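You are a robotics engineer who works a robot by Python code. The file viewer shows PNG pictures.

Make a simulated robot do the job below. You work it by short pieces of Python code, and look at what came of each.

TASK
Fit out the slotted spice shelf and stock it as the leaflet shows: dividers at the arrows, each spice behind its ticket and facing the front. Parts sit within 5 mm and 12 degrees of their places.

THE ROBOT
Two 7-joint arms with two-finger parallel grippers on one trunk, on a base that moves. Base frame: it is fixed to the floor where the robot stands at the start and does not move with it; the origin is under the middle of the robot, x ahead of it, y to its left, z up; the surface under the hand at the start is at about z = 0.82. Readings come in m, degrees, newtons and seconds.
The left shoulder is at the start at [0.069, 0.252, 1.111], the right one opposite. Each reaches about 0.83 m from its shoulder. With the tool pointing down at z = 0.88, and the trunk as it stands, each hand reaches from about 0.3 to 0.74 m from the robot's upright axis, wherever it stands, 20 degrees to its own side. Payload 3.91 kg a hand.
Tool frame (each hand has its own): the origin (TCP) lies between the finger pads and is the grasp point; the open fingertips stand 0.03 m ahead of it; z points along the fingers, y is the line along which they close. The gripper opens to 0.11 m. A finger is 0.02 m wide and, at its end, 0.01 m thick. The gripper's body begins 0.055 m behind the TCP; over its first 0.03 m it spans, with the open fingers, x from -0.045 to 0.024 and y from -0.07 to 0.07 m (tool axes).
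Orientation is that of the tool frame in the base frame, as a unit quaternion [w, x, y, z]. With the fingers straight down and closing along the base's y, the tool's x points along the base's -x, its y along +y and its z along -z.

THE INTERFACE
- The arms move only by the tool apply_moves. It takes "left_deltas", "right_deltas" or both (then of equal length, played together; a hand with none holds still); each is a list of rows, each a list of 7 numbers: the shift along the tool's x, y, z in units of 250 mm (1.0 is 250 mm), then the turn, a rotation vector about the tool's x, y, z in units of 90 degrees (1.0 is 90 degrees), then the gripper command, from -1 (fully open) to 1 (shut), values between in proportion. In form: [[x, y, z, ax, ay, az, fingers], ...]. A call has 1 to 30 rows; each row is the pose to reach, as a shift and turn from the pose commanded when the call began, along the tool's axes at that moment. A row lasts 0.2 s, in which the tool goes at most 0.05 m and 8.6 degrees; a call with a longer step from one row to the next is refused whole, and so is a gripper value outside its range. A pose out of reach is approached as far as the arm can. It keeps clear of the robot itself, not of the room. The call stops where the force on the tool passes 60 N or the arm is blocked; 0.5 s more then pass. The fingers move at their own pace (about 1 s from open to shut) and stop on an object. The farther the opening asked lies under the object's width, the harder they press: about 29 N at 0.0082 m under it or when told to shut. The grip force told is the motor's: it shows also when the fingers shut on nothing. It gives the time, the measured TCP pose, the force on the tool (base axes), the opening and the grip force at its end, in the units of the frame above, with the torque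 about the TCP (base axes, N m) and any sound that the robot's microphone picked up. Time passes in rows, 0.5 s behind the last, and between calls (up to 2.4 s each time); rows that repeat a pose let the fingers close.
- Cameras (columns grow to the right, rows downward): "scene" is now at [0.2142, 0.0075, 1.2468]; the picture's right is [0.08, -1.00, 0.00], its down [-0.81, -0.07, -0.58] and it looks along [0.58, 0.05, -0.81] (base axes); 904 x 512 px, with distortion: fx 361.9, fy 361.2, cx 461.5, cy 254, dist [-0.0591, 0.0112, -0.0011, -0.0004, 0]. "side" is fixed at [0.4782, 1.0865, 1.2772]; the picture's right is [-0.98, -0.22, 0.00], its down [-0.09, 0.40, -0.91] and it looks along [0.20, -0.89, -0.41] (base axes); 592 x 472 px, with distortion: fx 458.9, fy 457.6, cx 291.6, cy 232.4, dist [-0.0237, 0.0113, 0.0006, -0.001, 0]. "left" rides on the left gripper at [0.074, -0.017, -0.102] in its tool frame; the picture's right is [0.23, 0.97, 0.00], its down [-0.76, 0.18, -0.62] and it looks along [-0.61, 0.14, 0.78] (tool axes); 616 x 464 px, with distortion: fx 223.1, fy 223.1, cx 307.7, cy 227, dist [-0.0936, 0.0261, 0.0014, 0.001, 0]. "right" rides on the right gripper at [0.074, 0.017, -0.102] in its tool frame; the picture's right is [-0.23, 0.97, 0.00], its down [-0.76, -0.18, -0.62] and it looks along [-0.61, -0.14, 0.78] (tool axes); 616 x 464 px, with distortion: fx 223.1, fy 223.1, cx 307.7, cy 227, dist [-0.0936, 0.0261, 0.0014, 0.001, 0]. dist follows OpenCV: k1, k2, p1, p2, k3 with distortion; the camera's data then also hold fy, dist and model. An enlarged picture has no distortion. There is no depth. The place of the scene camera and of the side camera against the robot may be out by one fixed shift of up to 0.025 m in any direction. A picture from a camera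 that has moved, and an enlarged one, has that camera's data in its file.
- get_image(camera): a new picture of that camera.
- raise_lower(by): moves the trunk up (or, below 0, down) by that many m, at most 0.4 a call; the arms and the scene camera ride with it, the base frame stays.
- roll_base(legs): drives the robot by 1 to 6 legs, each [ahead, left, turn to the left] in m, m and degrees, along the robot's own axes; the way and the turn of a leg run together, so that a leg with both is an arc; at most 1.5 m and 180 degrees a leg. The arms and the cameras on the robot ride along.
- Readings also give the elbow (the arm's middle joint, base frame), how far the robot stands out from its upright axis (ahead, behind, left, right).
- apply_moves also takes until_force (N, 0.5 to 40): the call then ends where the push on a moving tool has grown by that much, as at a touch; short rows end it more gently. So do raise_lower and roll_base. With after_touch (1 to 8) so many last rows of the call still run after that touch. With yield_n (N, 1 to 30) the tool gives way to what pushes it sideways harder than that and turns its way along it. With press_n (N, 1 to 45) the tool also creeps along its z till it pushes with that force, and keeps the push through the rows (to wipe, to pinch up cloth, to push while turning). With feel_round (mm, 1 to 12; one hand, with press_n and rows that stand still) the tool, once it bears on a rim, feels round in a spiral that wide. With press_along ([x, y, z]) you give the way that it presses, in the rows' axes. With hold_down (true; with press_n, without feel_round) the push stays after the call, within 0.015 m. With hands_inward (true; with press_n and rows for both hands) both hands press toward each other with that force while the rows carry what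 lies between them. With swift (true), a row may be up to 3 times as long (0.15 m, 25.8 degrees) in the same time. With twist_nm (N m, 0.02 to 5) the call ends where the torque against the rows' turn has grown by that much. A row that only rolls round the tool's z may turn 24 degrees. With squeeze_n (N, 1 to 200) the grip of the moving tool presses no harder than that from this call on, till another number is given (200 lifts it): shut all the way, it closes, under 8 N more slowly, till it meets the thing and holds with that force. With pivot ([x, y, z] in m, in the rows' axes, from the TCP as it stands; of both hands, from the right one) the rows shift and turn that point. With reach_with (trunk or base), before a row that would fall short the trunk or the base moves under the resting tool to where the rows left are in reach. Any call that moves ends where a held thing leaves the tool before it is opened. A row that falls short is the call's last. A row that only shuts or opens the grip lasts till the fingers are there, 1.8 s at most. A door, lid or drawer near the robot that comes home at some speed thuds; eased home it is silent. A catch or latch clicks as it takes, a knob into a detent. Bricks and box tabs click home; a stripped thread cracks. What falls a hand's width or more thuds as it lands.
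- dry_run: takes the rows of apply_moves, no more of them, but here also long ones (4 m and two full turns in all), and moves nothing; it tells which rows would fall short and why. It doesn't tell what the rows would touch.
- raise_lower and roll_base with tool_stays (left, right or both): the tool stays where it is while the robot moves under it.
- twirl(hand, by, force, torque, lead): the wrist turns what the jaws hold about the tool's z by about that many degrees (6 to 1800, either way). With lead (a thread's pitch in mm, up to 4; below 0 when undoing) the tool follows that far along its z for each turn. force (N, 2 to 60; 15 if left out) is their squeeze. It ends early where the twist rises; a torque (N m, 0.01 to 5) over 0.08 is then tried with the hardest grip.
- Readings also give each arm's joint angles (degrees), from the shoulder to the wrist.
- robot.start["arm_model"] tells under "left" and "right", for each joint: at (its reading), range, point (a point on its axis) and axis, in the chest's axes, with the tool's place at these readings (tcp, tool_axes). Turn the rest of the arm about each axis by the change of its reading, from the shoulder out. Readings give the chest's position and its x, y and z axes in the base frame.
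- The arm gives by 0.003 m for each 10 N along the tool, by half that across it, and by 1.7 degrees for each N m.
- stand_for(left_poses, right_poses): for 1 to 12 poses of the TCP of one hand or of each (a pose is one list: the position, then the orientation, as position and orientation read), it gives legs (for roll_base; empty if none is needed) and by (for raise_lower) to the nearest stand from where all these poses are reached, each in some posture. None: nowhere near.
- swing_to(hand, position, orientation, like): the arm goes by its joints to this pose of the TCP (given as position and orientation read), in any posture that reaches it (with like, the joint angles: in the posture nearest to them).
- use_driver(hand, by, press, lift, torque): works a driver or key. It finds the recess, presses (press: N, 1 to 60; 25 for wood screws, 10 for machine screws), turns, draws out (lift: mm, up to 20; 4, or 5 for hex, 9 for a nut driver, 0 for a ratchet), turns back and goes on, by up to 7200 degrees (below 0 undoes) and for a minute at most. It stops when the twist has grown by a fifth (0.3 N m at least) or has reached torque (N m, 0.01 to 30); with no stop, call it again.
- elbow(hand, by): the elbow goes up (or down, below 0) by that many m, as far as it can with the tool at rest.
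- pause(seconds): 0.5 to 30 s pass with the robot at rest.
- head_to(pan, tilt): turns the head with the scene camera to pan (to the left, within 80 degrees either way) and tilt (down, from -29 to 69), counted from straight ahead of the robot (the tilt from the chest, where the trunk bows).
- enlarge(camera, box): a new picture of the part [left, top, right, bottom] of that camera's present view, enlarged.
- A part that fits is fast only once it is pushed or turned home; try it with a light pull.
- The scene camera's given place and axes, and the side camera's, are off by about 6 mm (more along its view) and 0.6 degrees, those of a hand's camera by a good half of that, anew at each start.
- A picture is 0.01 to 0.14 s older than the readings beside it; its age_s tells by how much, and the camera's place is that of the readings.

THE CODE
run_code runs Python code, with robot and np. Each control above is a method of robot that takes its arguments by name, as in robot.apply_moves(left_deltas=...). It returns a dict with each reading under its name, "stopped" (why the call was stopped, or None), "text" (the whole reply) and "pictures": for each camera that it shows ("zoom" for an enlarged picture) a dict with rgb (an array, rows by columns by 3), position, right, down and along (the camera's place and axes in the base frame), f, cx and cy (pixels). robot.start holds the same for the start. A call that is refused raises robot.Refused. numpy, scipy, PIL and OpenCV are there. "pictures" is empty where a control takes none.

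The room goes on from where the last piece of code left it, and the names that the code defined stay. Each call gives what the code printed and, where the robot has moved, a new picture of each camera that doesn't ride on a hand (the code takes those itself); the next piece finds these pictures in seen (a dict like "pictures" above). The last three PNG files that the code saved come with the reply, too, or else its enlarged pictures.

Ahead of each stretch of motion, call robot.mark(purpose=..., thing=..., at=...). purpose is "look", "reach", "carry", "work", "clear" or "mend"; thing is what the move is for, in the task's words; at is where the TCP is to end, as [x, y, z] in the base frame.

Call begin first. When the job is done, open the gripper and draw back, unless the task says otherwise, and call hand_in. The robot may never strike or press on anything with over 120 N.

Request:
begin()

```text
The code runs in /workdir/runs/start0.
t: 0.0
left_position: [0.4663, 0.3002, 1.1726]
left_orientation: [0.0, -0.001, 1.0, 0.0]
left_ft_force: [-0.7, 0.1, -0.7]
left_ft_torque: [0.0, -0.01, 0.01]
left_finger_gap: 0.1095
left_grasp_force: 0.1
left_joint angles: [147.1, 51.4, -84.1, 95.8, -68.0, 115.2, -129.6]
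left_elbow: [0.2702, 0.4943, 1.2218]
right_position: [0.4199, -0.1055, 1.1155]
right_orientation: [0.0, 0.002, 1.0, 0.0]
right_ft_force: [-0.5, -0.3, -0.1]
right_ft_torque: [0.0, 0.03, 0.0]
right_finger_gap: 0.1097
right_grasp_force: 0.0
right_joint angles: [126.9, 26.7, -64.3, 107.7, 107.0, -115.2, 86.5]
right_elbow: [0.375, -0.3784, 1.1676]
trunk travel left (down, up): [-0.375, 0.139]
robot x, y, heading: [-0.0012, -0.0012, -0.3]
stands out: [0.52, 0.3, 0.564, 0.449]
chest position: [0.0518, 0.001, 1.1201]
chest axes: [[0.8749, 0.0, -0.4843], [0.0, 1.0, 0.0], [0.4843, 0.0, 0.8749]]
head pan, tilt: [4.7, 54.5]
at 0 s; pictures: scene, side
```

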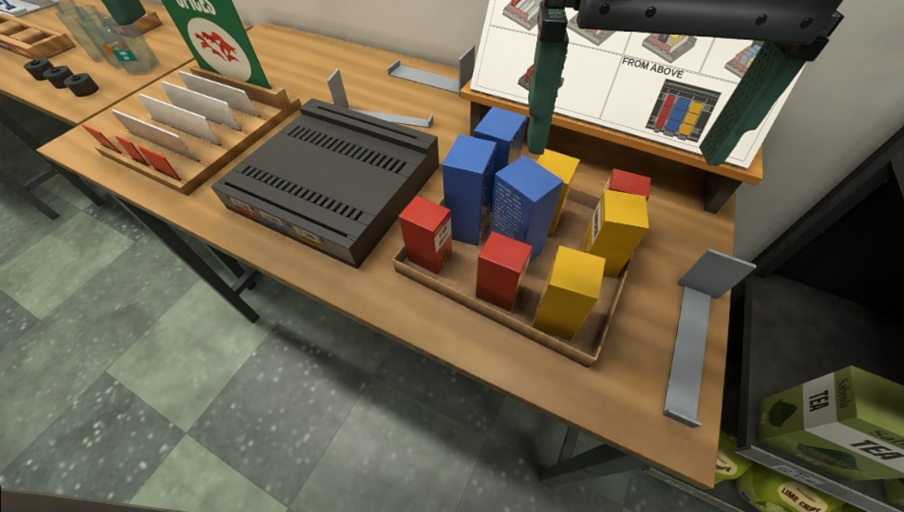

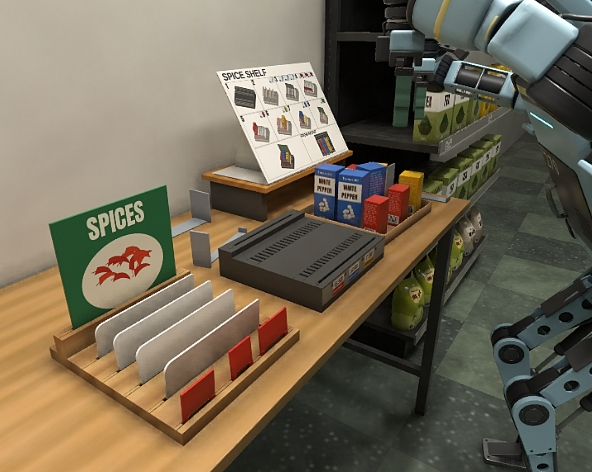

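```python
from PIL import Image
def sv(p,name):
    Image.fromarray(p['rgb']).save(name)
print(robot.start.keys())
print(robot.start['arm_model'])
r=robot.enlarge(camera='side',box=[205,55,355,185]); sv(r['pictures']['zoom'],'z1.png'); print(r['pictures']['zoom']['rgb'].shape)
r=robot.enlarge(camera='scene',box=[460,0,810,170]); sv(r['pictures']['zoom'],'z2.png')
r=robot.enlarge(camera='scene',box=[200,80,450,280]); sv(r['pictures']['zoom'],'z3.png')
print(r['text'])
```

```text
dict_keys(['stopped', 'text', 't', 'left_position', 'left_orientation', 'left_ft_force', 'left_ft_torque', 'left_finger_gap', 'left_grasp_force', 'left_joint angles', 'left_elbow', 'right_position', 'right_orientation', 'right_ft_force', 'right_ft_torque', 'right_finger_gap', 'right_grasp_force', 'right_joint angles', 'right_elbow', 'trunk travel left (down, up)', 'robot x, y, heading', 'stands out', 'chest position', 'chest axes', 'head pan, tilt', 'pictures', 'arm_model'])
{'left': {'at': [147.15, 51.41, -84.12, 95.8, -67.97, 115.16, -129.64], 'range': [[-66.0, 170.0], [-23.0, 147.0], [-147.0, 147.0], [2.0, 144.0], [-164.0, 164.0], [-115.0, 115.0], [-172.0, 172.0]], 'point': [[0.02, 0.182, 0.0], [0.02, 0.252, 0.0], [0.0538, 0.33, 0.0523], [0.1427, 0.4935, 0.1956], [0.1833, 0.4465, 0.2775], [0.2459, 0.3011, 0.4138], [0.2725, 0.3011, 0.3656]], 'axis': [[0.0, -1.0, 0.0], [-0.8401, 0.0, 0.5425], [-0.3383, -0.7817, -0.524], [0.8791, -0.0639, -0.4724], [-0.2998, 0.6963, -0.6522], [0.6733, 0.6388, 0.3724], [-0.4842, 0.0003, 0.8749]], 'slides': [False, False, False, False, False, False, False], 'tcp': [0.3379, 0.301, 0.2475], 'tool_axes': [[-0.8749, -0.001, -0.4842], [-0.0007, 1.0, -0.0008], [0.4842, -0.0003, -0.8749]]}, 'right': {'at': [126.91, 26.73, -64.27, 107.71, 107.05, -115.17, 86.53], 'range':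 [[-66.0, 170.0], [-23.0, 147.0], [-147.0, 147.0], [2.0, 144.0], [-164.0, 164.0], [-115.0, 115.0], [-172.0, 172.0]], 'point': [[0.02, -0.182, 0.0], [0.02, -0.252, 0.0], [0.0913, -0.2969, 0.0535], [0.2596, -0.3776, 0.1962], [0.2651, -0.2943, 0.2562], [0.2324, -0.1056, 0.3396], [0.259, -0.1056, 0.2915]], 'axis': [[0.0, -1.0, 0.0], [0.6005, 0.0, -0.7996], [0.7142, -0.4499, 0.5363], [-0.6971, -0.3877, 0.6031], [-0.1568, 0.9033, 0.3994], [0.8732, -0.0621, 0.4833], [0.4843, 0.0001, -0.8749]], 'slides': [False, False, False, False, False, False, False], 'tcp': [0.3244, -0.1056, 0.1734], 'tool_axes': [[-0.8749, 0.0016, -0.4843], [0.0013, 1.0, 0.0009], [0.4843, 0.0001, -0.8749]]}}
(476, 592, 3)
2.47 times; it has an f, cx and cy of its own
at 0 s; pictures: z1.png, z2.png, z3.png
```

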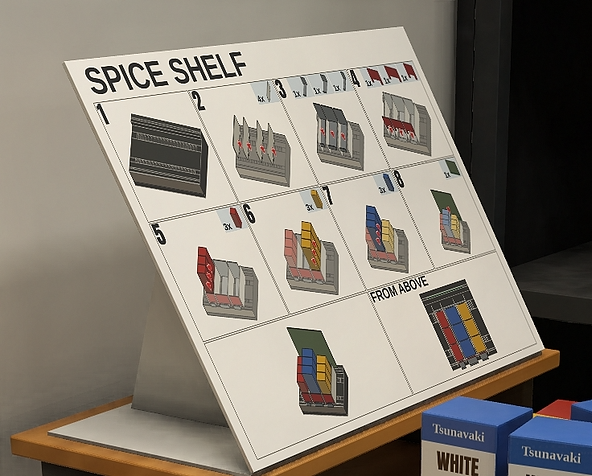

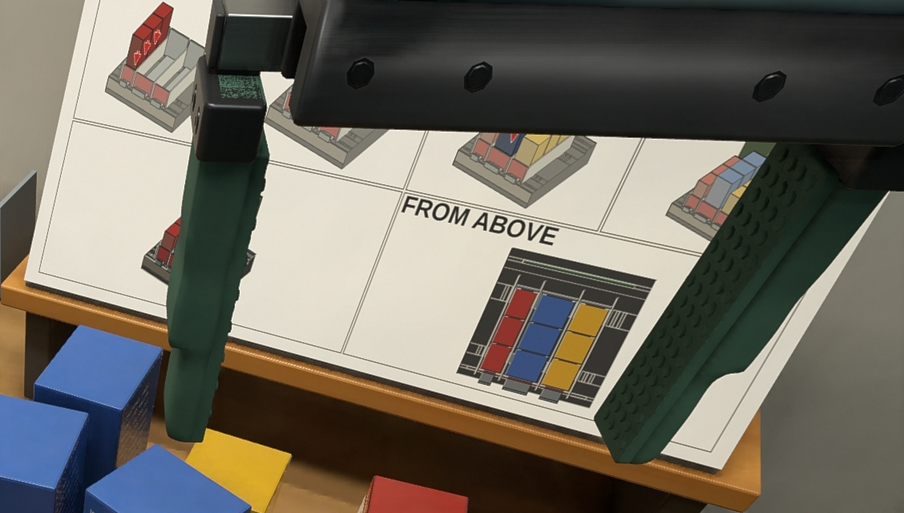

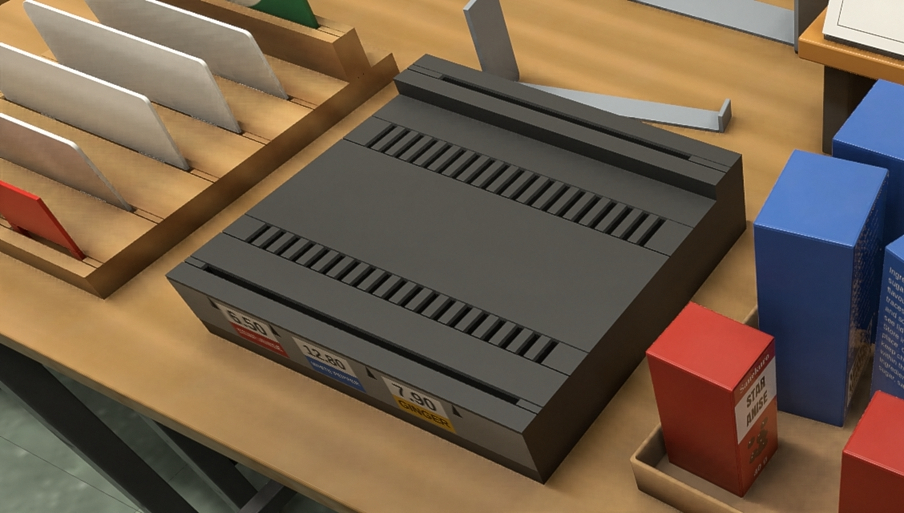

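```python
r=robot.get_image(camera='left'); L0=r['pictures']['left']; sv(L0,'z1.png')
r=robot.get_image(camera='right'); R0=r['pictures']['right']; sv(R0,'z2.png')
r=robot.enlarge(camera='side',box=[225,60,325,130]); sv(r['pictures']['zoom'],'z3.png')
for k in R0: 
    if k!='rgb': print(k,R0[k])
```

```text
position [ 0.3463 -0.0889  1.2161]
right [0.2278 0.9737 0.0018]
down [ 0.7608 -0.1791  0.6238]
along [ 0.6078 -0.1407 -0.7815]
f 223.1
cx 307.7
cy 227.0
fy 223.1
dist [-0.0936  0.0261  0.0014  0.001   0.    ]
model radial
age_s 0.043
at 0 s; pictures: z1.png, z2.png, z3.png
```

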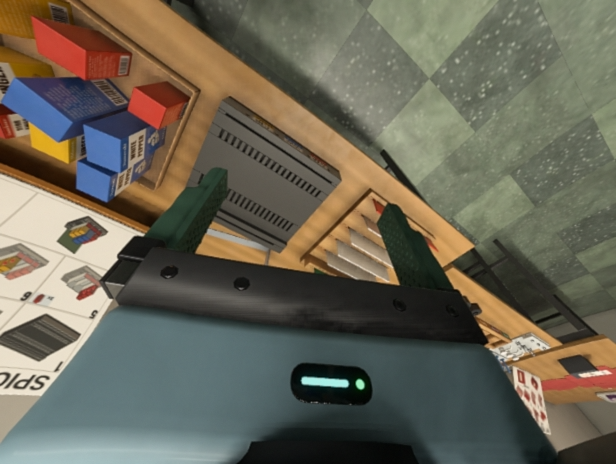

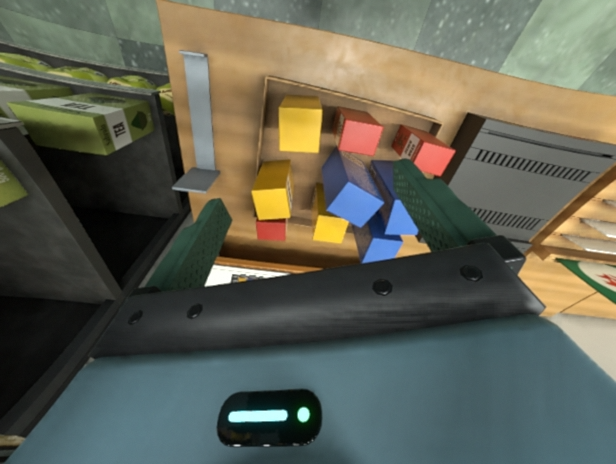

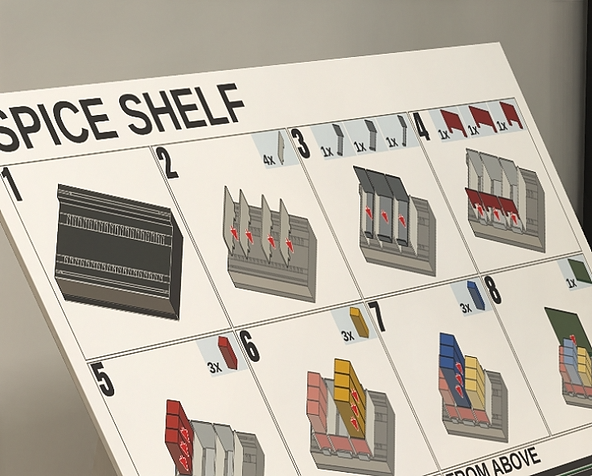

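```python
import cv2
def camR(p): return np.array([p['right'],p['down'],p['along']],float)
def Kof(p): return np.array([[p['f'],0,p['cx']],[0,p.get('fy',p['f']),p['cy']],[0,0,1.]])
def Dof(p): 
    d=p.get('dist',None)
    return np.zeros(5) if d is None else np.array(d,float)
def ray(p,uv):
    uv=np.array(uv,float).reshape(-1,1,2)
    n=cv2.undistortPointsIter(uv,Kof(p),Dof(p),None,None,(3,50,1e-9)).reshape(-1,2)
    d=np.c_[n,np.ones(len(n))]@camR(p)
    return d/np.linalg.norm(d,axis=1,keepdims=True)
def onz(p,uv,z):
    d=ray(p,uv); o=np.array(p['position'],float)
    return o+d*((z-o[2])/d[:,2])[:,None]
def proj(p,X):
    X=np.array(X,float).reshape(-1,3)
    c=(X-np.array(p['position']))@camR(p).T
    x=c[:,0]/c[:,2]; y=c[:,1]/c[:,2]; k1,k2,p1,p2,k3=Dof(p)
    r2=x*x+y*y; f=1+k1*r2+k2*r2**2+k3*r2**3
    xd=x*f+2*p1*x*y+p2*(r2+2*x*x); yd=y*f+p1*(r2+2*y*y)+2*p2*x*y
    K=Kof(p)
    return np.c_[K[0,0]*xd+K[0,2],K[1,1]*yd+K[1,2]]
def tri(obs):
    A=np.zeros((3,3));b=np.zeros(3)
    for p,uv in obs:
        d=ray(p,uv)[0];o=np.array(p['position']);M=np.eye(3)-np.outer(d,d);A+=M;b+=M@o
    X=np.linalg.solve(A,b)
    return X,[np.round(proj(p,X)[0]-np.array(uv),1) for p,uv in obs]
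def zoom(cam,box,name=None):
    r=robot.enlarge(camera=cam,box=list(box)); p=r['pictures']['zoom']
    if name: sv(p,name)
    return p
S0=robot.get_image(camera='scene')['pictures']['scene']; D0=robot.get_image(camera='side')['pictures']['side']
za=zoom('side',[250,65,320,120],'z1.png')
zb=zoom('side',[245,100,315,155],'z2.png')
zc=zoom('side',[275,95,350,170],'z3.png')
print({k:v for k,v in za.items() if k!='rgb'})
```

```text
{'position': array([0.4782, 1.0865, 1.2772]), 'right': array([-0.976 , -0.2178,  0.    ]), 'down': array([-0.0886,  0.3968, -0.9136]), 'along': array([ 0.199 , -0.8917, -0.4066]), 'f': 3869.3, 'cx': 351.2, 'cy': 1424.4, 'age_s': 0.095}
at 0 s; pictures: z1.png, z2.png, z3.png
```

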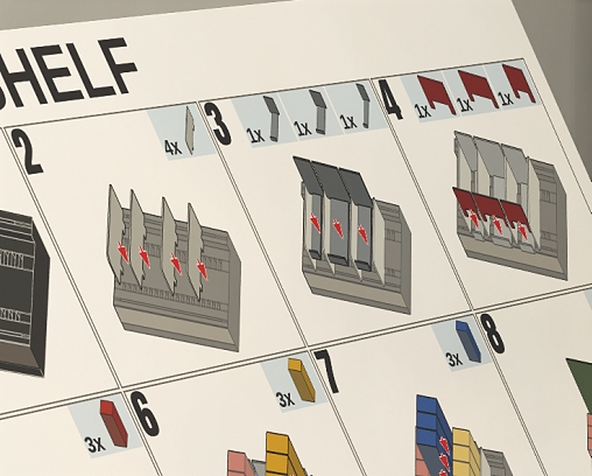

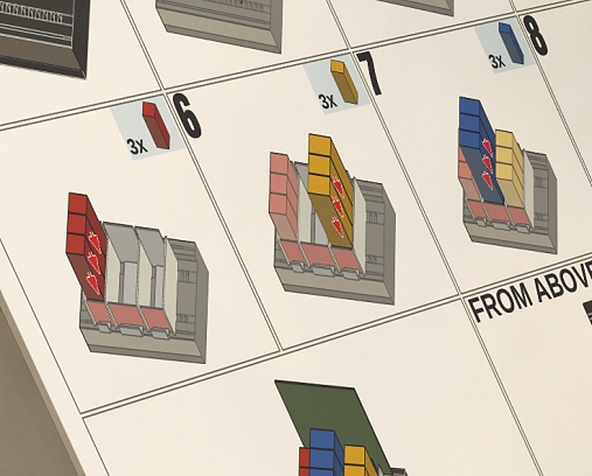

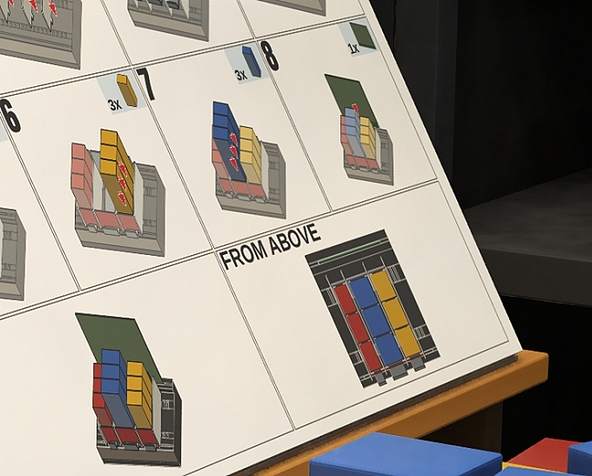

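```python
zl=zoom('side',[205,55,355,185])
# corners in zl
c=np.array([[64,61],[403,27],[544,349],[254,472]],float)
rays=ray(zl,c)
# solve the rectangle: depth s.t. parallelogram
A=np.c_[rays[1],-rays[2],rays[3]]; s=np.linalg.solve(A,rays[0]); P=np.array([rays[0],rays[1]*s[0],rays[2]*s[1],rays[3]*s[2]])
w=np.linalg.norm(P[1]-P[0]);h=np.linalg.norm(P[3]-P[0]);print(w/h, np.dot(P[1]-P[0],P[3]-P[0])/w/h)
Wd=2000;Hd=int(Wd*h/w)
gx,gy=np.meshgrid(np.linspace(0,1,Wd),np.linspace(0,1,Hd))
X=np.array(zl['position'])+P[0]+gx.reshape(-1,1)*(P[1]-P[0])+gy.reshape(-1,1)*(P[3]-P[0])
acc=np.zeros((Hd,Wd,3));cnt=np.zeros((Hd,Wd,1))
for x0 in (210,255):
  for y0 in (58,85,112):
    z=zoom('side',[x0,y0,x0+95,y0+76])
    uv=proj(z,X).reshape(Hd,Wd,2).astype(np.float32)
    im=cv2.remap(z['rgb'],uv[...,0],uv[...,1],cv2.INTER_CUBIC)
    m=((uv[...,0]>2)&(uv[...,0]<z['rgb'].shape[1]-3)&(uv[...,1]>2)&(uv[...,1]<z['rgb'].shape[0]-3))[...,None]
    acc+=im*m;cnt+=m
leaf=(acc/np.maximum(cnt,1)).astype(np.uint8)
Image.fromarray(leaf).save('z1.png')
```

```text
1.410784561465677 0.014058339511872131
at 0 s; pictures: z1.png
```

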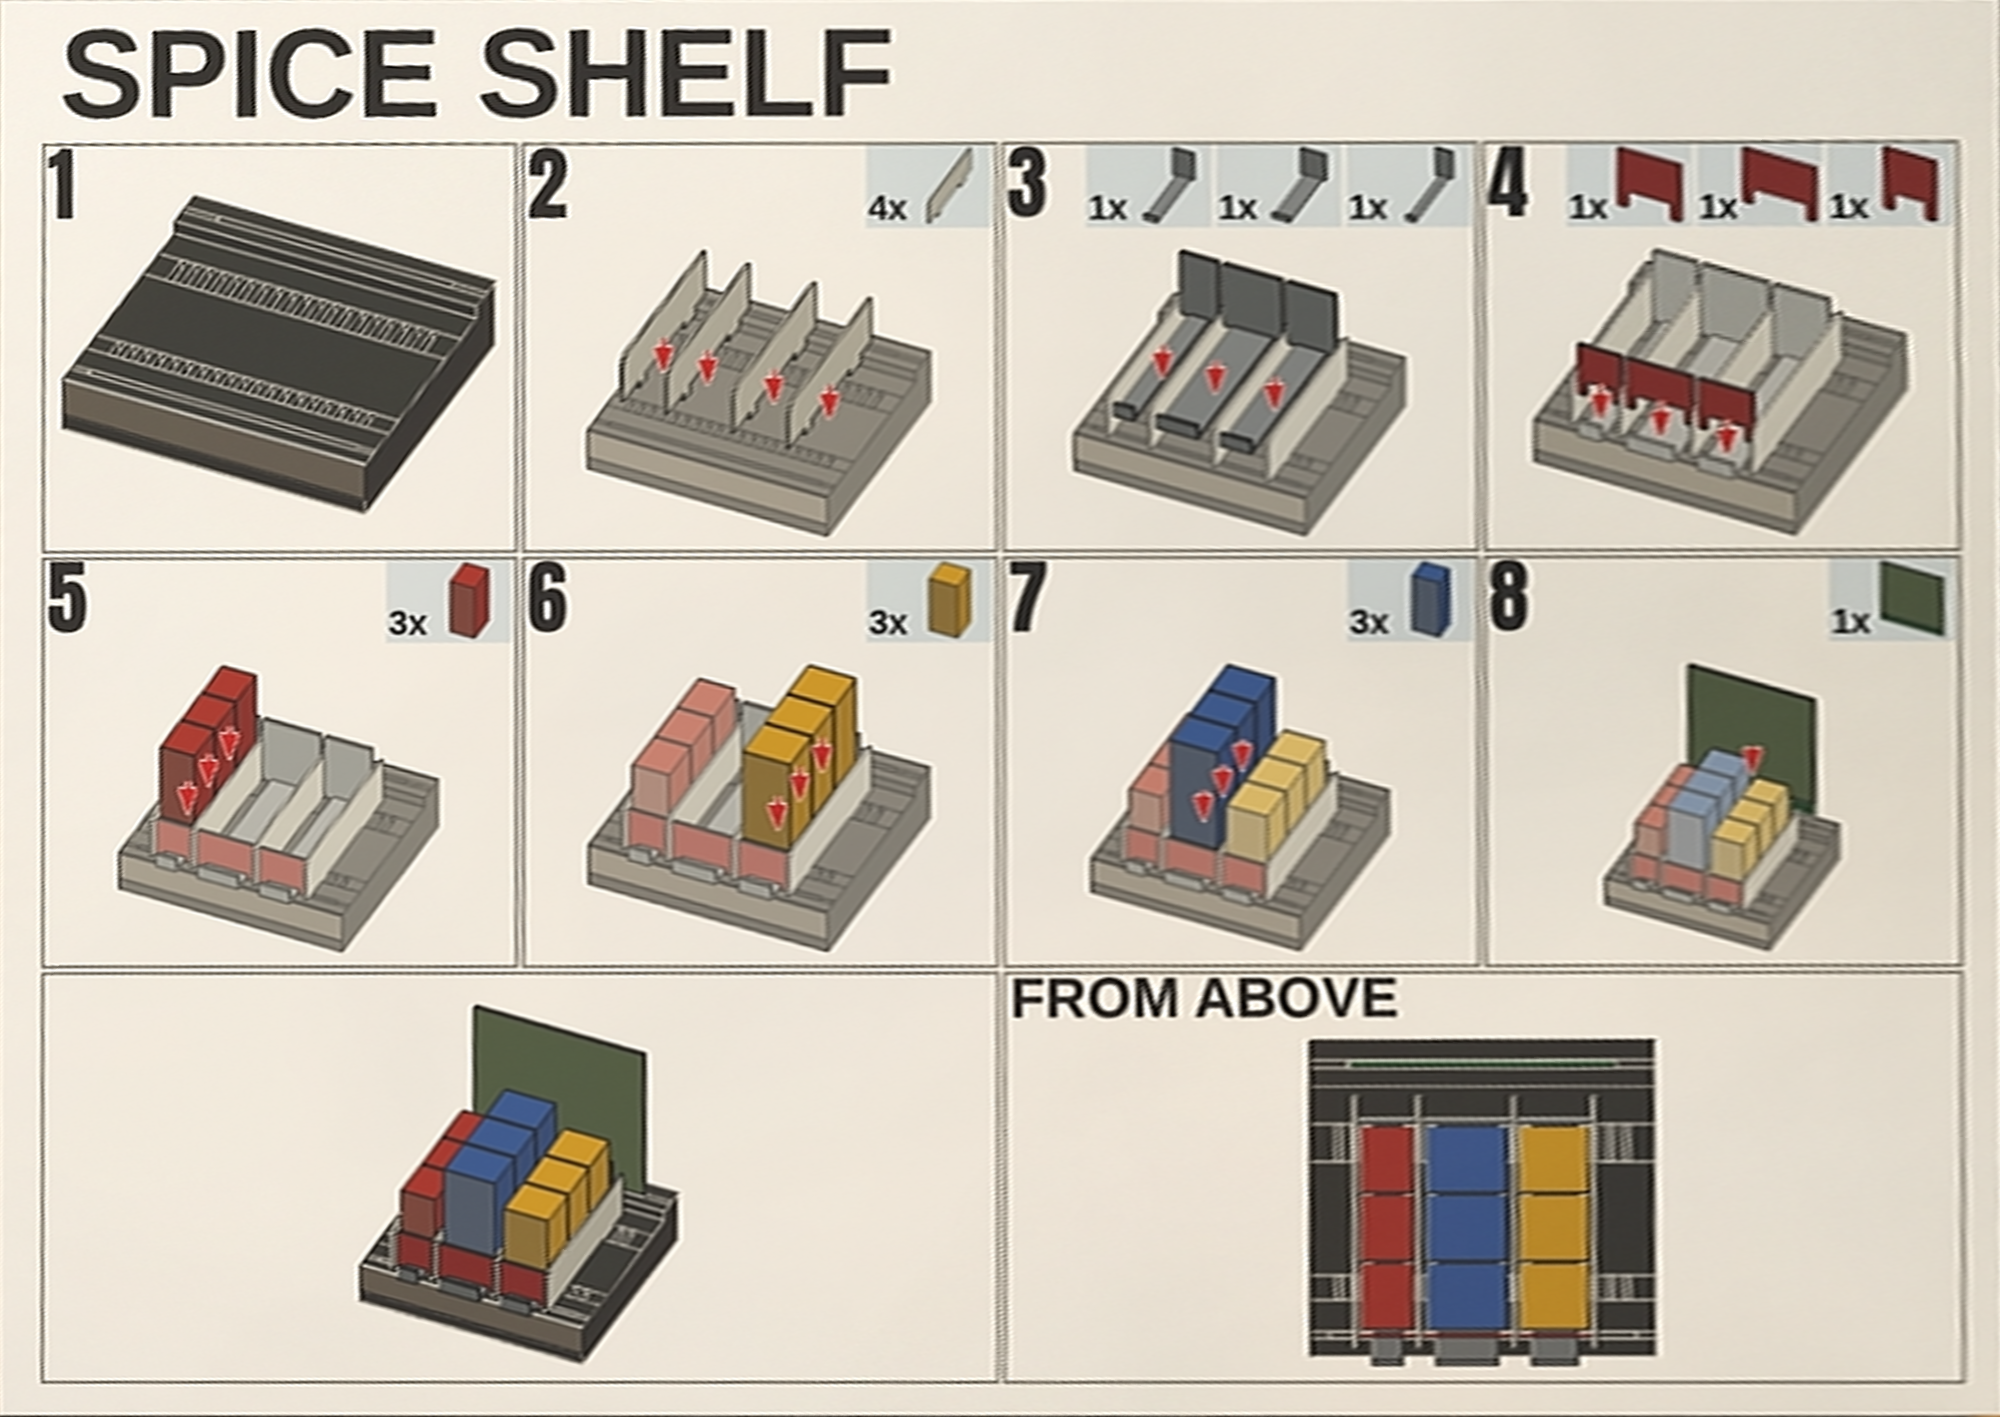

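```python
z1=zoom('scene',[70,40,310,200],'z1.png')
z2=zoom('side',[40,240,310,450],'z2.png')
z3=zoom('side',[170,160,400,320],'z3.png')
```

```text
at 0 s; pictures: z1.png, z2.png, z3.png
```

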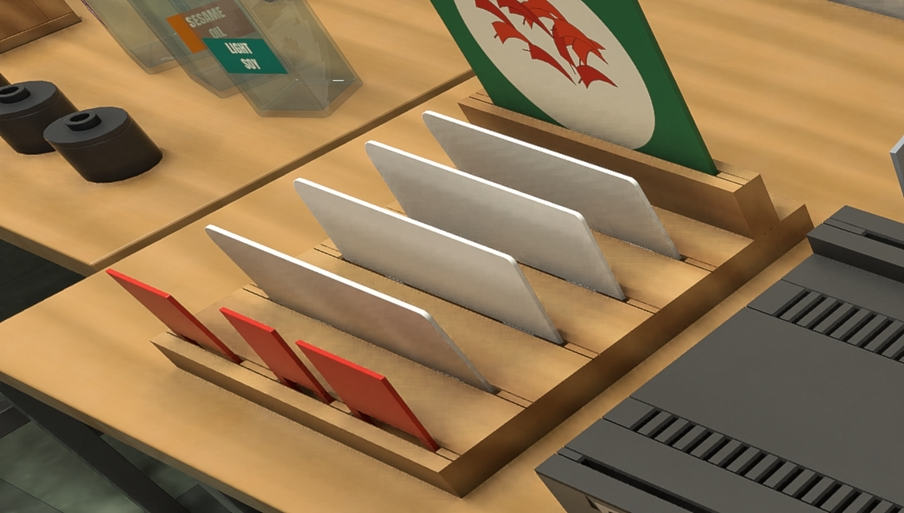

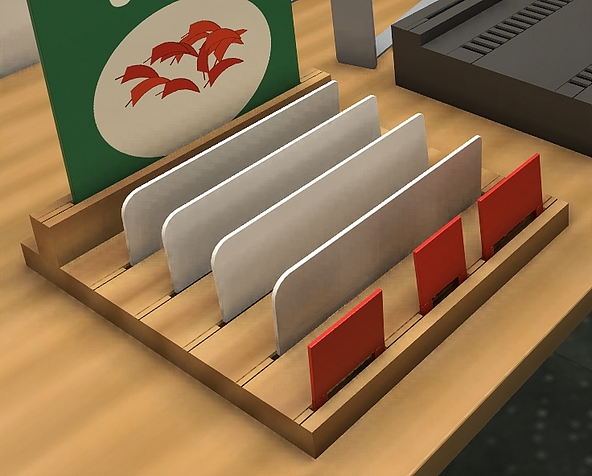

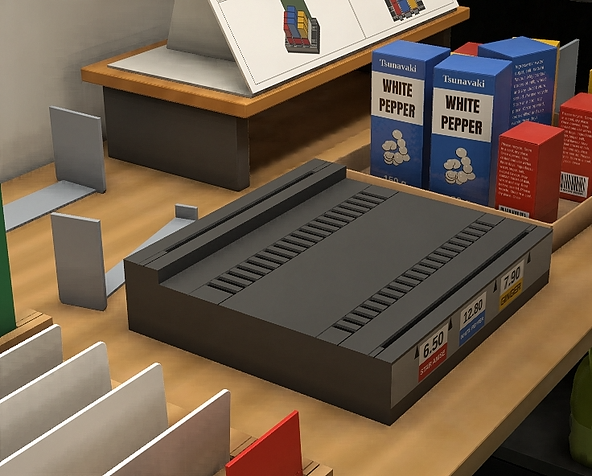

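```python
z4=zoom('scene',[380,100,680,370],'z1.png')
z5=zoom('scene',[310,30,490,140],'z2.png')
z6=zoom('scene',[600,230,820,440],'z3.png')
```

```text
at 0 s; pictures: z1.png, z2.png, z3.png
```

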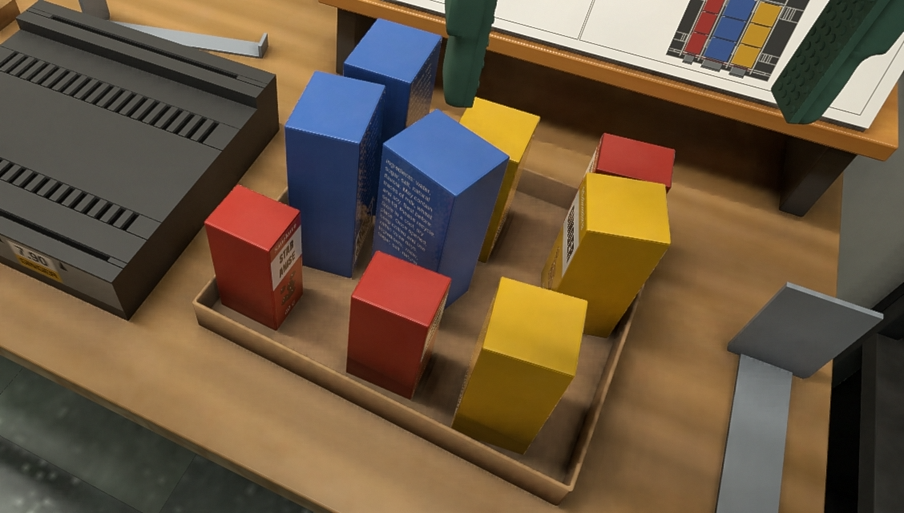

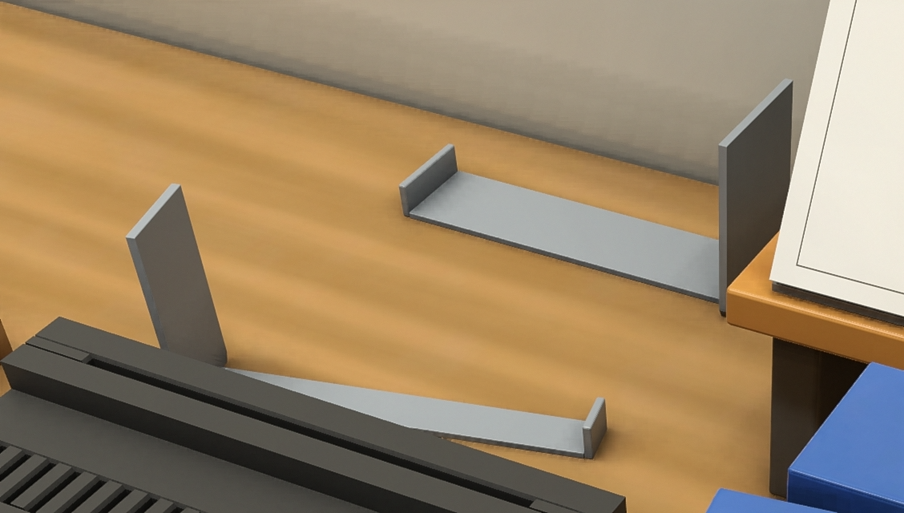

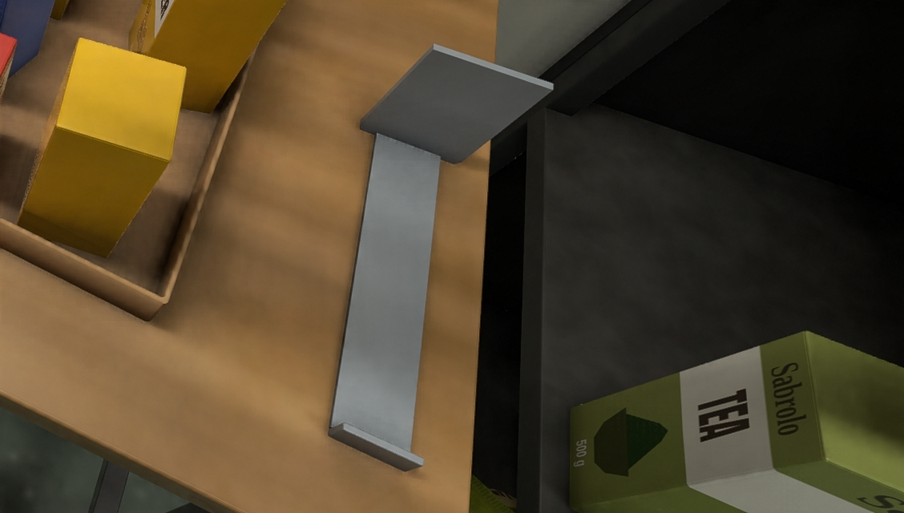

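```python
ZL=zoom('left',[170,70,370,270],'z1.png')
ZR=zoom('right',[440,90,616,270],'z2.png')
ZR2=zoom('right',[240,60,470,280],'z3.png')
print(ZL['rgb'].shape,ZR['rgb'].shape)
```

```text
(462, 616, 3) (462, 616, 3)
at 0 s; pictures: z1.png, z2.png, z3.png
```

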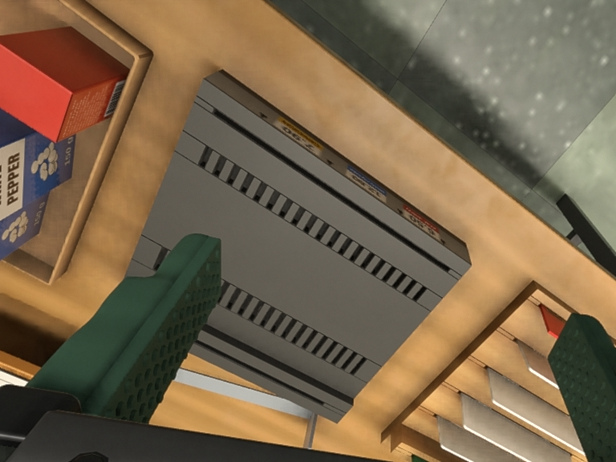

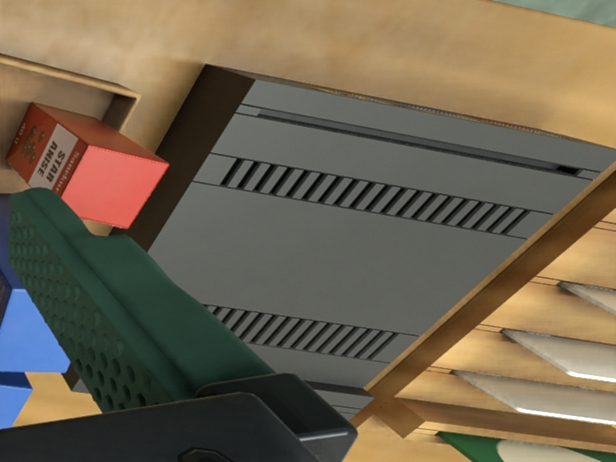

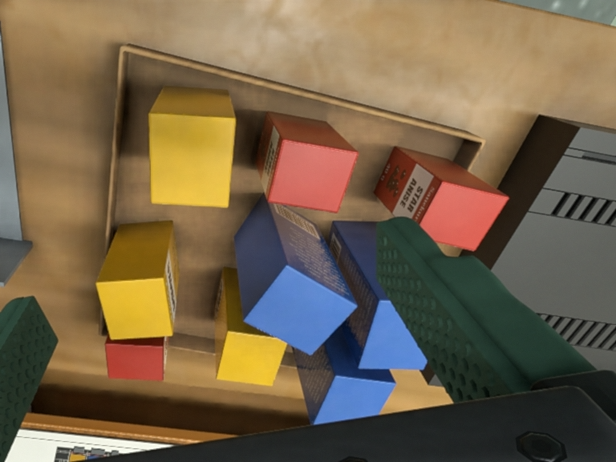

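```python
ZS=zoom('scene',[200,80,450,280]); ZD=zoom('side',[170,160,400,320])
F={
'FRt':[(ZS,(524,434)),(ZD,(552,227)),(ZL,(204,80)),(ZR,(255,79))],
'FRb':[(ZS,(543,483)),(ZL,(221,70)),(ZR,(206,64))],
'FLt':[(ZS,(166,275)),(ZD,(391,363)),(ZL,(471,265))],
'FLb':[(ZS,(210,331)),(ZD,(390,425)),(ZL,(466,244))],
'BLt':[(ZS,(426,54)),(ZD,(124,259)),(ZL,(339,422))],
'BRt':[(ZS,(742,154)),(ZD,(316,159))],
}
np.set_printoptions(precision=4,suppress=True,linewidth=200)
for k,o in F.items():
    print(k,*tri(o))
    h=[x for x in o if x[0] is ZL or x[0] is ZR]
    if len(h)==2: print('  hands',*tri(h))
    h=[x for x in o if x[0] is ZS or x[0] is ZD]
    if len(h)==2: print('  fixed',*tri(h))
```

```text
FRt [0.4772 0.1649 0.87  ] [array([18.4,  1.9]), array([ 1.4, -0.9]), array([ 7.3, -2.9]), array([11.4,  3.7])]
  hands [0.4777 0.1596 0.8675] [array([ 0.9, -4.6]), array([-1.4,  5.9])]
  fixed [0.4774 0.1738 0.8723] [array([ 0.7, -2. ]), array([1.1, 0.8])]
FRb [0.4755 0.1636 0.8265] [array([19.2,  1.3]), array([ 5.2, -4.1]), array([13.7,  1.8])]
  hands [0.4775 0.1585 0.8203] [array([ 0.8, -4.1]), array([-1.1,  5.1])]
FLt [0.5746 0.4071 0.8707] [array([19. ,  2.5]), array([ 1.9, -5.5]), array([10.7,  0.4])]
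  fixed [0.5742 0.4175 0.8725] [array([ 0.2, -0.2]), array([0.2, 0.2])]
FLb [0.5748 0.408  0.8221] [array([16.3,  1.6]), array([ 0.5, -5.7]), array([ 9.8, -0.5])]
  fixed [0.5738 0.4173 0.8239] [array([0. , 0.1]), array([-0.1, -0.1])]
BLt [0.7955 0.3195 0.8828] [array([12.5,  4.4]), array([ 3.3, -4.5]), array([8.2, 2.2])]
  fixed [0.7955 0.3282 0.8844] [array([-0.1,  1.9]), array([-0.9, -1.4])]
BRt [0.6992 0.0864 0.8835] [array([-0.6,  2.9]), array([-1.1, -1.6])]
  fixed [0.6992 0.0864 0.8835] [array([-0.6,  2.9]), array([-1.1, -1.6])]
at 0 s; pictures: 029_zoom.png, 030_zoom.png
```

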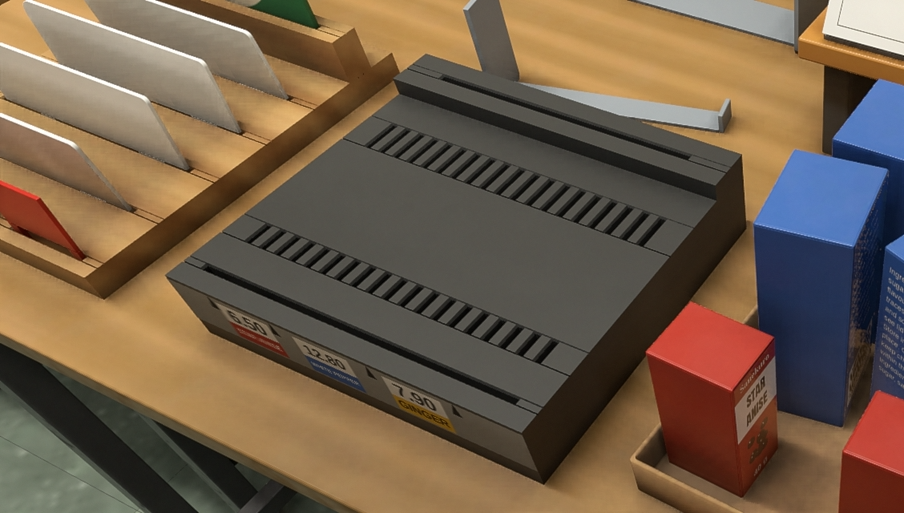

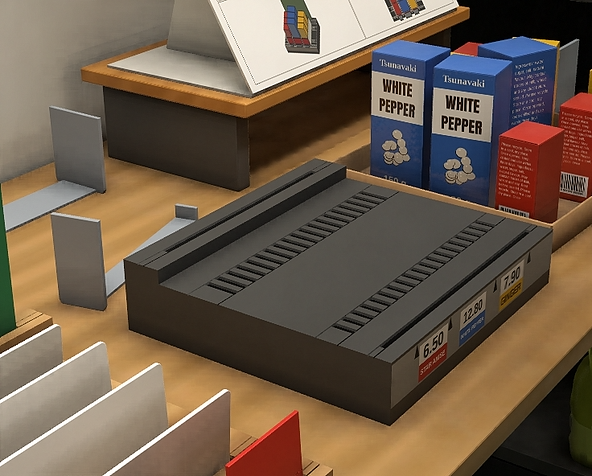

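```python
def tiles(cam,box,step=None):
    W,H={'scene':(904,512),'side':(592,472),'left':(616,464),'right':(616,464)}[cam]
    w,h=W/5.6,H/5.6
    nx=max(1,int(np.ceil((box[2]-box[0]-w)/(w*0.9)))+1); ny=max(1,int(np.ceil((box[3]-box[1]-h)/(h*0.9)))+1)
    xs=np.linspace(box[0],max(box[0],box[2]-w),nx); ys=np.linspace(box[1],max(box[1],box[3]-h),ny)
    return [zoom(cam,[int(x),int(y),int(min(W,x+w)),int(min(H,y+h))]) for x in xs for y in ys]
def ortho(ps,O,ex,ey,w,h,res):
    nx,ny=int(w/res),int(h/res)
    gx,gy=np.meshgrid(np.arange(nx)*res,np.arange(ny)*res)
    X=np.array(O)+gx.reshape(-1,1)*np.array(ex)+gy.reshape(-1,1)*np.array(ey)
    acc=np.zeros((ny,nx,3));cnt=np.zeros((ny,nx,1))
    for z in ps:
        uv=proj(z,X).reshape(ny,nx,2).astype(np.float32)
        im=cv2.remap(z['rgb'],uv[...,0],uv[...,1],cv2.INTER_CUBIC)
        m=((uv[...,0]>2)&(uv[...,0]<z['rgb'].shape[1]-3)&(uv[...,1]>2)&(uv[...,1]<z['rgb'].shape[0]-3))[...,None]
        acc+=im*m;cnt+=m
    return (acc/np.maximum(cnt,1)).astype(np.uint8)
TS0=tiles('scene',[70,20,800,440]); print(len(TS0))
TD0=tiles('side',[40,160,440,450]); print(len(TD0))
FR=np.array([0.4774,0.1738,0.8724]);FL=np.array([0.5742,0.4175,0.8724])
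ev=(FL-FR)/np.linalg.norm(FL-FR); eu=np.array([ev[1],-ev[0],0]); print(np.linalg.norm(FL-FR),np.degrees(np.arctan2(eu[1],eu[0])))
ez=np.array([0,0,1.])
top=ortho(TS0,FL+0.01*ev+0.25*eu,-ev,-eu,0.282,0.25,0.0002)
fr=ortho(TS0,FL+0.01*ev,-ev,-ez,0.282,0.055,0.0002)
im=np.vstack([top,fr]); im=np.clip((im/255.)**0.7*255,0,255).astype(np.uint8)
Image.fromarray(im).save('z1.png')
fr2=ortho(TD0,FL+0.01*ev+0.005*ez,-ev,-ez,0.282,0.06,0.0002)
Image.fromarray(fr2).save('z2.png')
```

```text
25
20
0.2622211471258563 -21.663455181489667
at 0 s; pictures: z1.png, z2.png
```

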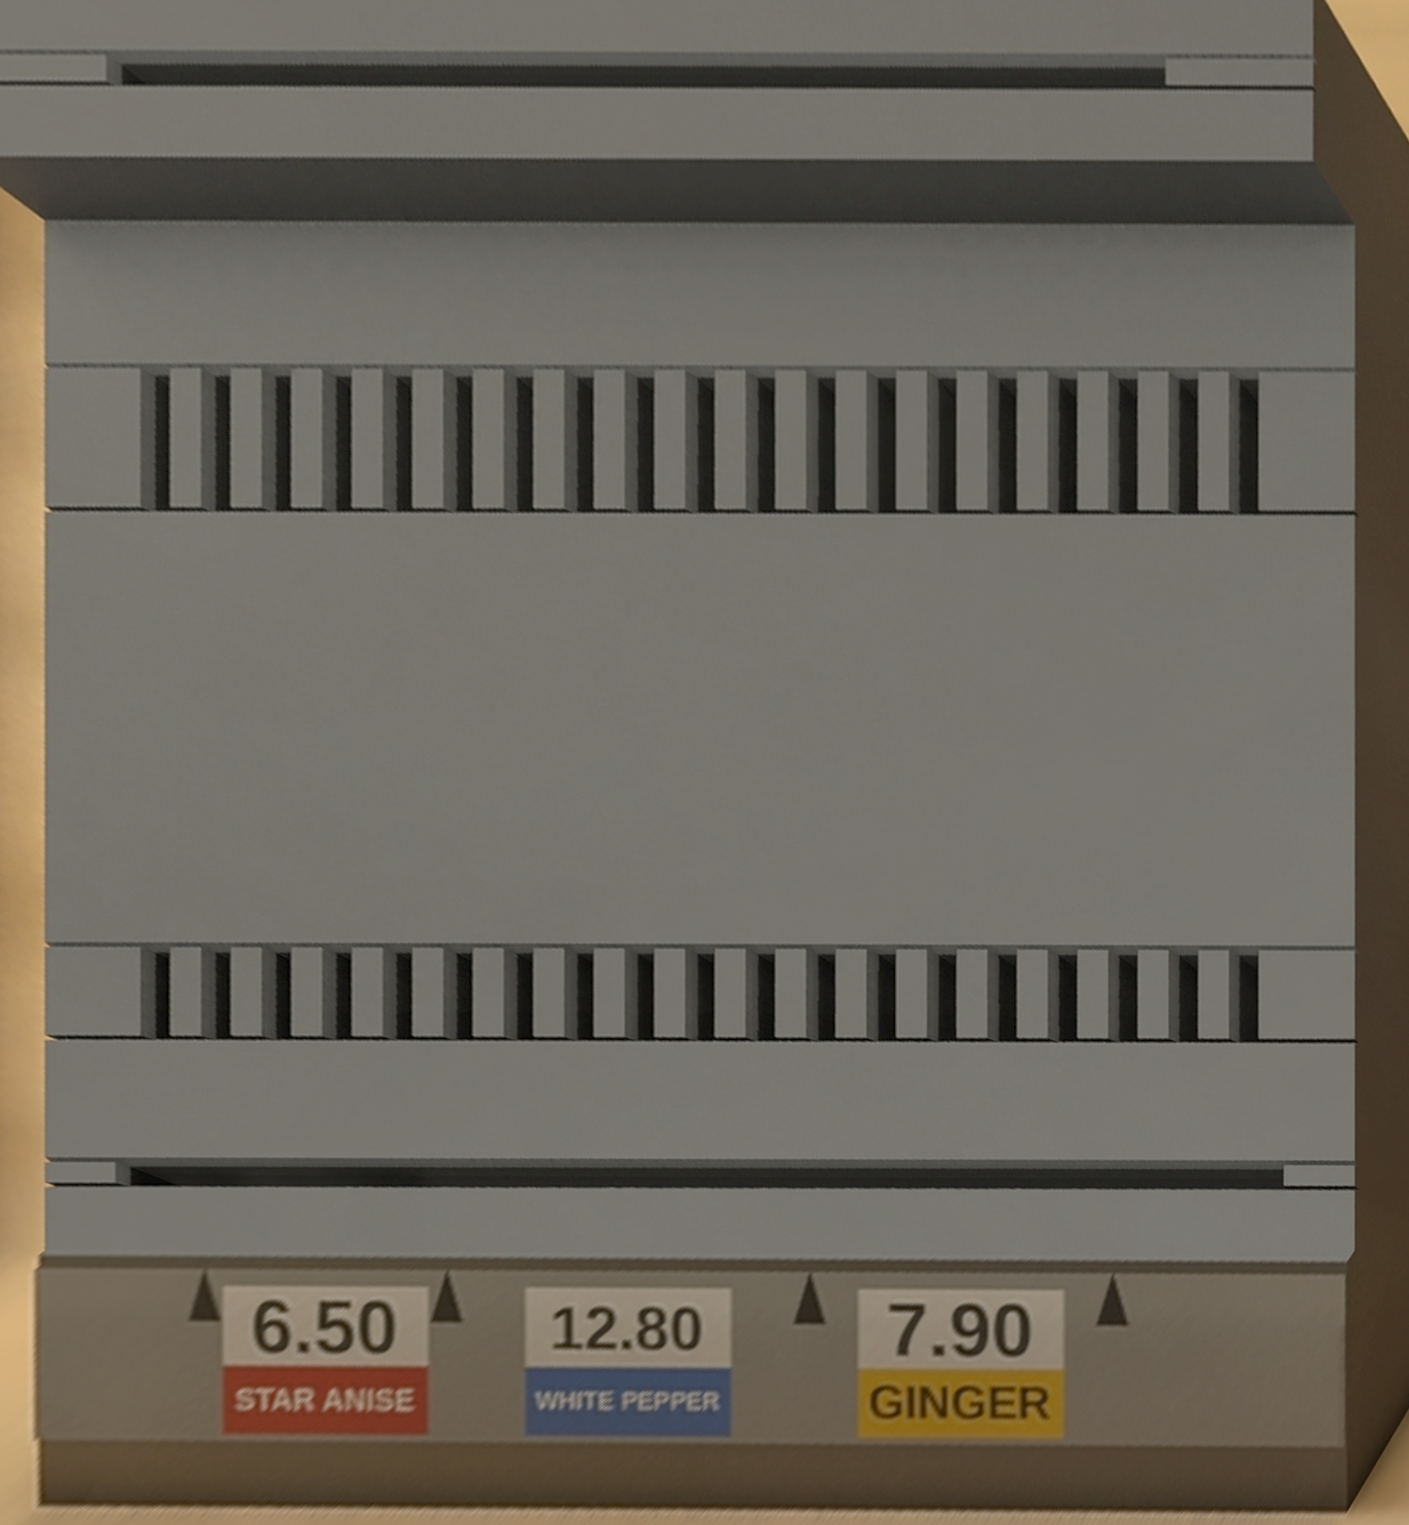

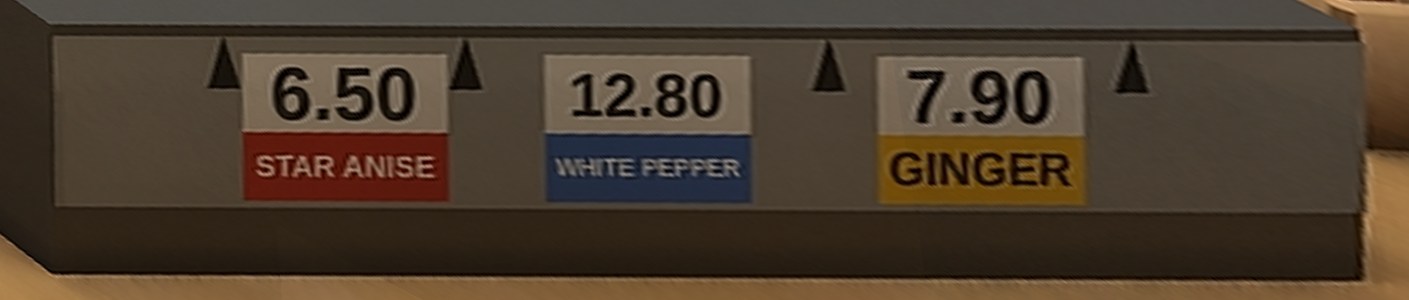

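```python
O0=(FL+FR)/2; O0[2]=0.8242
def toS0(X): 
    X=np.array(X)-O0; return np.stack([X@eu,X@ev,X[...,2]],-1)
pts={'D1':[(428,313),(480,137)],'D2':[(513,256),(422,114)],'D3':[(581,213),(375,96)],'D4':[(635,178),(336,81)],
'S1l':[(107,271),(309,345)],'S1r':[(169,294),(381,289)],'S2l':[(220,309),(415,250)],'S2r':[(274,329),(461,216)],'S3l':[(296,343),(479,200)],'S3r':[(383,376),(540,153)],
'rackFLt':[(150,341),(317,433)],'rackFRt':[(441,474),(569,203)],'signbase R':[(717,175),(301,84)]}
for k,(a,b) in pts.items():
    X,e=tri([(z1,a),(z2,b)]); print(k,toS0(X)*1000,e)
for k,(a,b) in {'N top1':[(130,237),(101,220)],'N top2':[(179,185),(52,212)],'W top1':[(723,146),(101,118)],'W top2':[(790,81),(51,107)],'Nlip1':[(586,421),(198,206)],'Nlip2':[(602,399),(176,204)]}.items():
    X,e=tri([(z5,a),(z3,b)]); print(k,toS0(X)*1000,e)
print('W lip base',toS0(onz(z5,[(404,216),(458,172),(722,315)],0.8242))*1000)
print('M',toS0(onz(z6,[(331,434),(410,468),(361,127),(457,163)],0.8242))*1000)
print('table corner',toS0(onz(S0,[(36,149),(716,490),(735,200),(265,25)],0.8242))*1000)
print('robot',toS0([0,0,0])*1000)
top=ortho(TS0,O0+0.5*ev+0.45*eu,-ev,-eu,1.15,0.6,0.0007); Image.fromarray(top).save('z1.png')
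```

```text
D1 [ 46.4967 246.3741  71.1689] [array([-0.2,  2.1]), array([-1. , -1.1])]
D2 [101.5436 245.8671  71.9514] [array([-0.2,  3.6]), array([-1.6, -2. ])]
D3 [149.1362 245.424   71.7836] [array([-0.1,  4. ]), array([-1.6, -2.3])]
D4 [190.4805 245.4966  71.9356] [array([-0.1,  3.9]), array([-1.5, -2.3])]
S1l [ -1.9049 453.2157  66.0874] [array([ 0.5, -1.4]), array([1.1, 1.2])]
S1r [ -1.2409 398.8624  65.9759] [array([-0. ,  1.1]), array([-0.7, -0.8])]
S2l [  4.0757 362.3882  65.978 ] [array([ 0.4, -1.1]), array([0.8, 0.8])]
S2r [  4.7164 319.3464  65.2425] [array([-0.1,  1.4]), array([-0.8, -0.8])]
S3l [  3.9898 300.103   65.0027] [array([ 0.5, -1.4]), array([0.9, 0.9])]
S3r [  4.3392 232.3489  65.4638] [array([-0.2,  1.6]), array([-0.8, -0.8])]
rackFLt [-11.5785 464.0456  20.0091] [array([-0.1,  1.1]), array([-0.8, -0.9])]
rackFRt [-10.2041 215.4321  18.0252] [array([ 0.3, -0.5]), array([0.4, 0.3])]
signbase R [239.3287 239.3211  50.8155] [array([-0.1,  3.5]), array([-1.3, -2.1])]
N top1 [274.336  115.6719  78.9647] [array([-0.2,  4.7]), array([-1.1, -1.9])]
N top2 [318.0815 125.1892  78.1391] [array([-0.1,  3.7]), array([-0.8, -1.5])]
W top1 [447.1049 -65.6859  78.0162] [array([-1. ,  6.3]), array([-1.1, -2.2])]
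W top2 [515.445  -65.499   76.7109] [array([-1.1,  6.9]), array([-1.1, -2.5])]
Nlip1 [325.4309 -61.059   16.0325] [array([-1.1,  6.4]), array([-1.5, -2.3])]
Nlip2 [347.7812 -56.4377  13.2614] [array([-0.6,  3.6]), array([-0.8, -1.3])]
W lip base [[460.5101 121.4123   0.    ]
 [510.0878 120.3615   0.    ]
 [451.7111 -62.9025   0.    ]]
M [[  -9.7672 -548.6594    0.    ]
 [  -8.7653 -583.5654    0.    ]
 [ 173.9405 -540.2617    0.    ]
 [ 173.1884 -592.7225    0.    ]]
table corner [[ -58.6274  613.3181    0.    ]
 [ -62.8608 -611.0522    0.    ]
 [ 387.6677 -608.6205    0.    ]
 [ 547.8078  592.2128    0.    ]]
robot [-379.5214 -468.8689 -824.2   ]
at 0 s; pictures: z1.png
```

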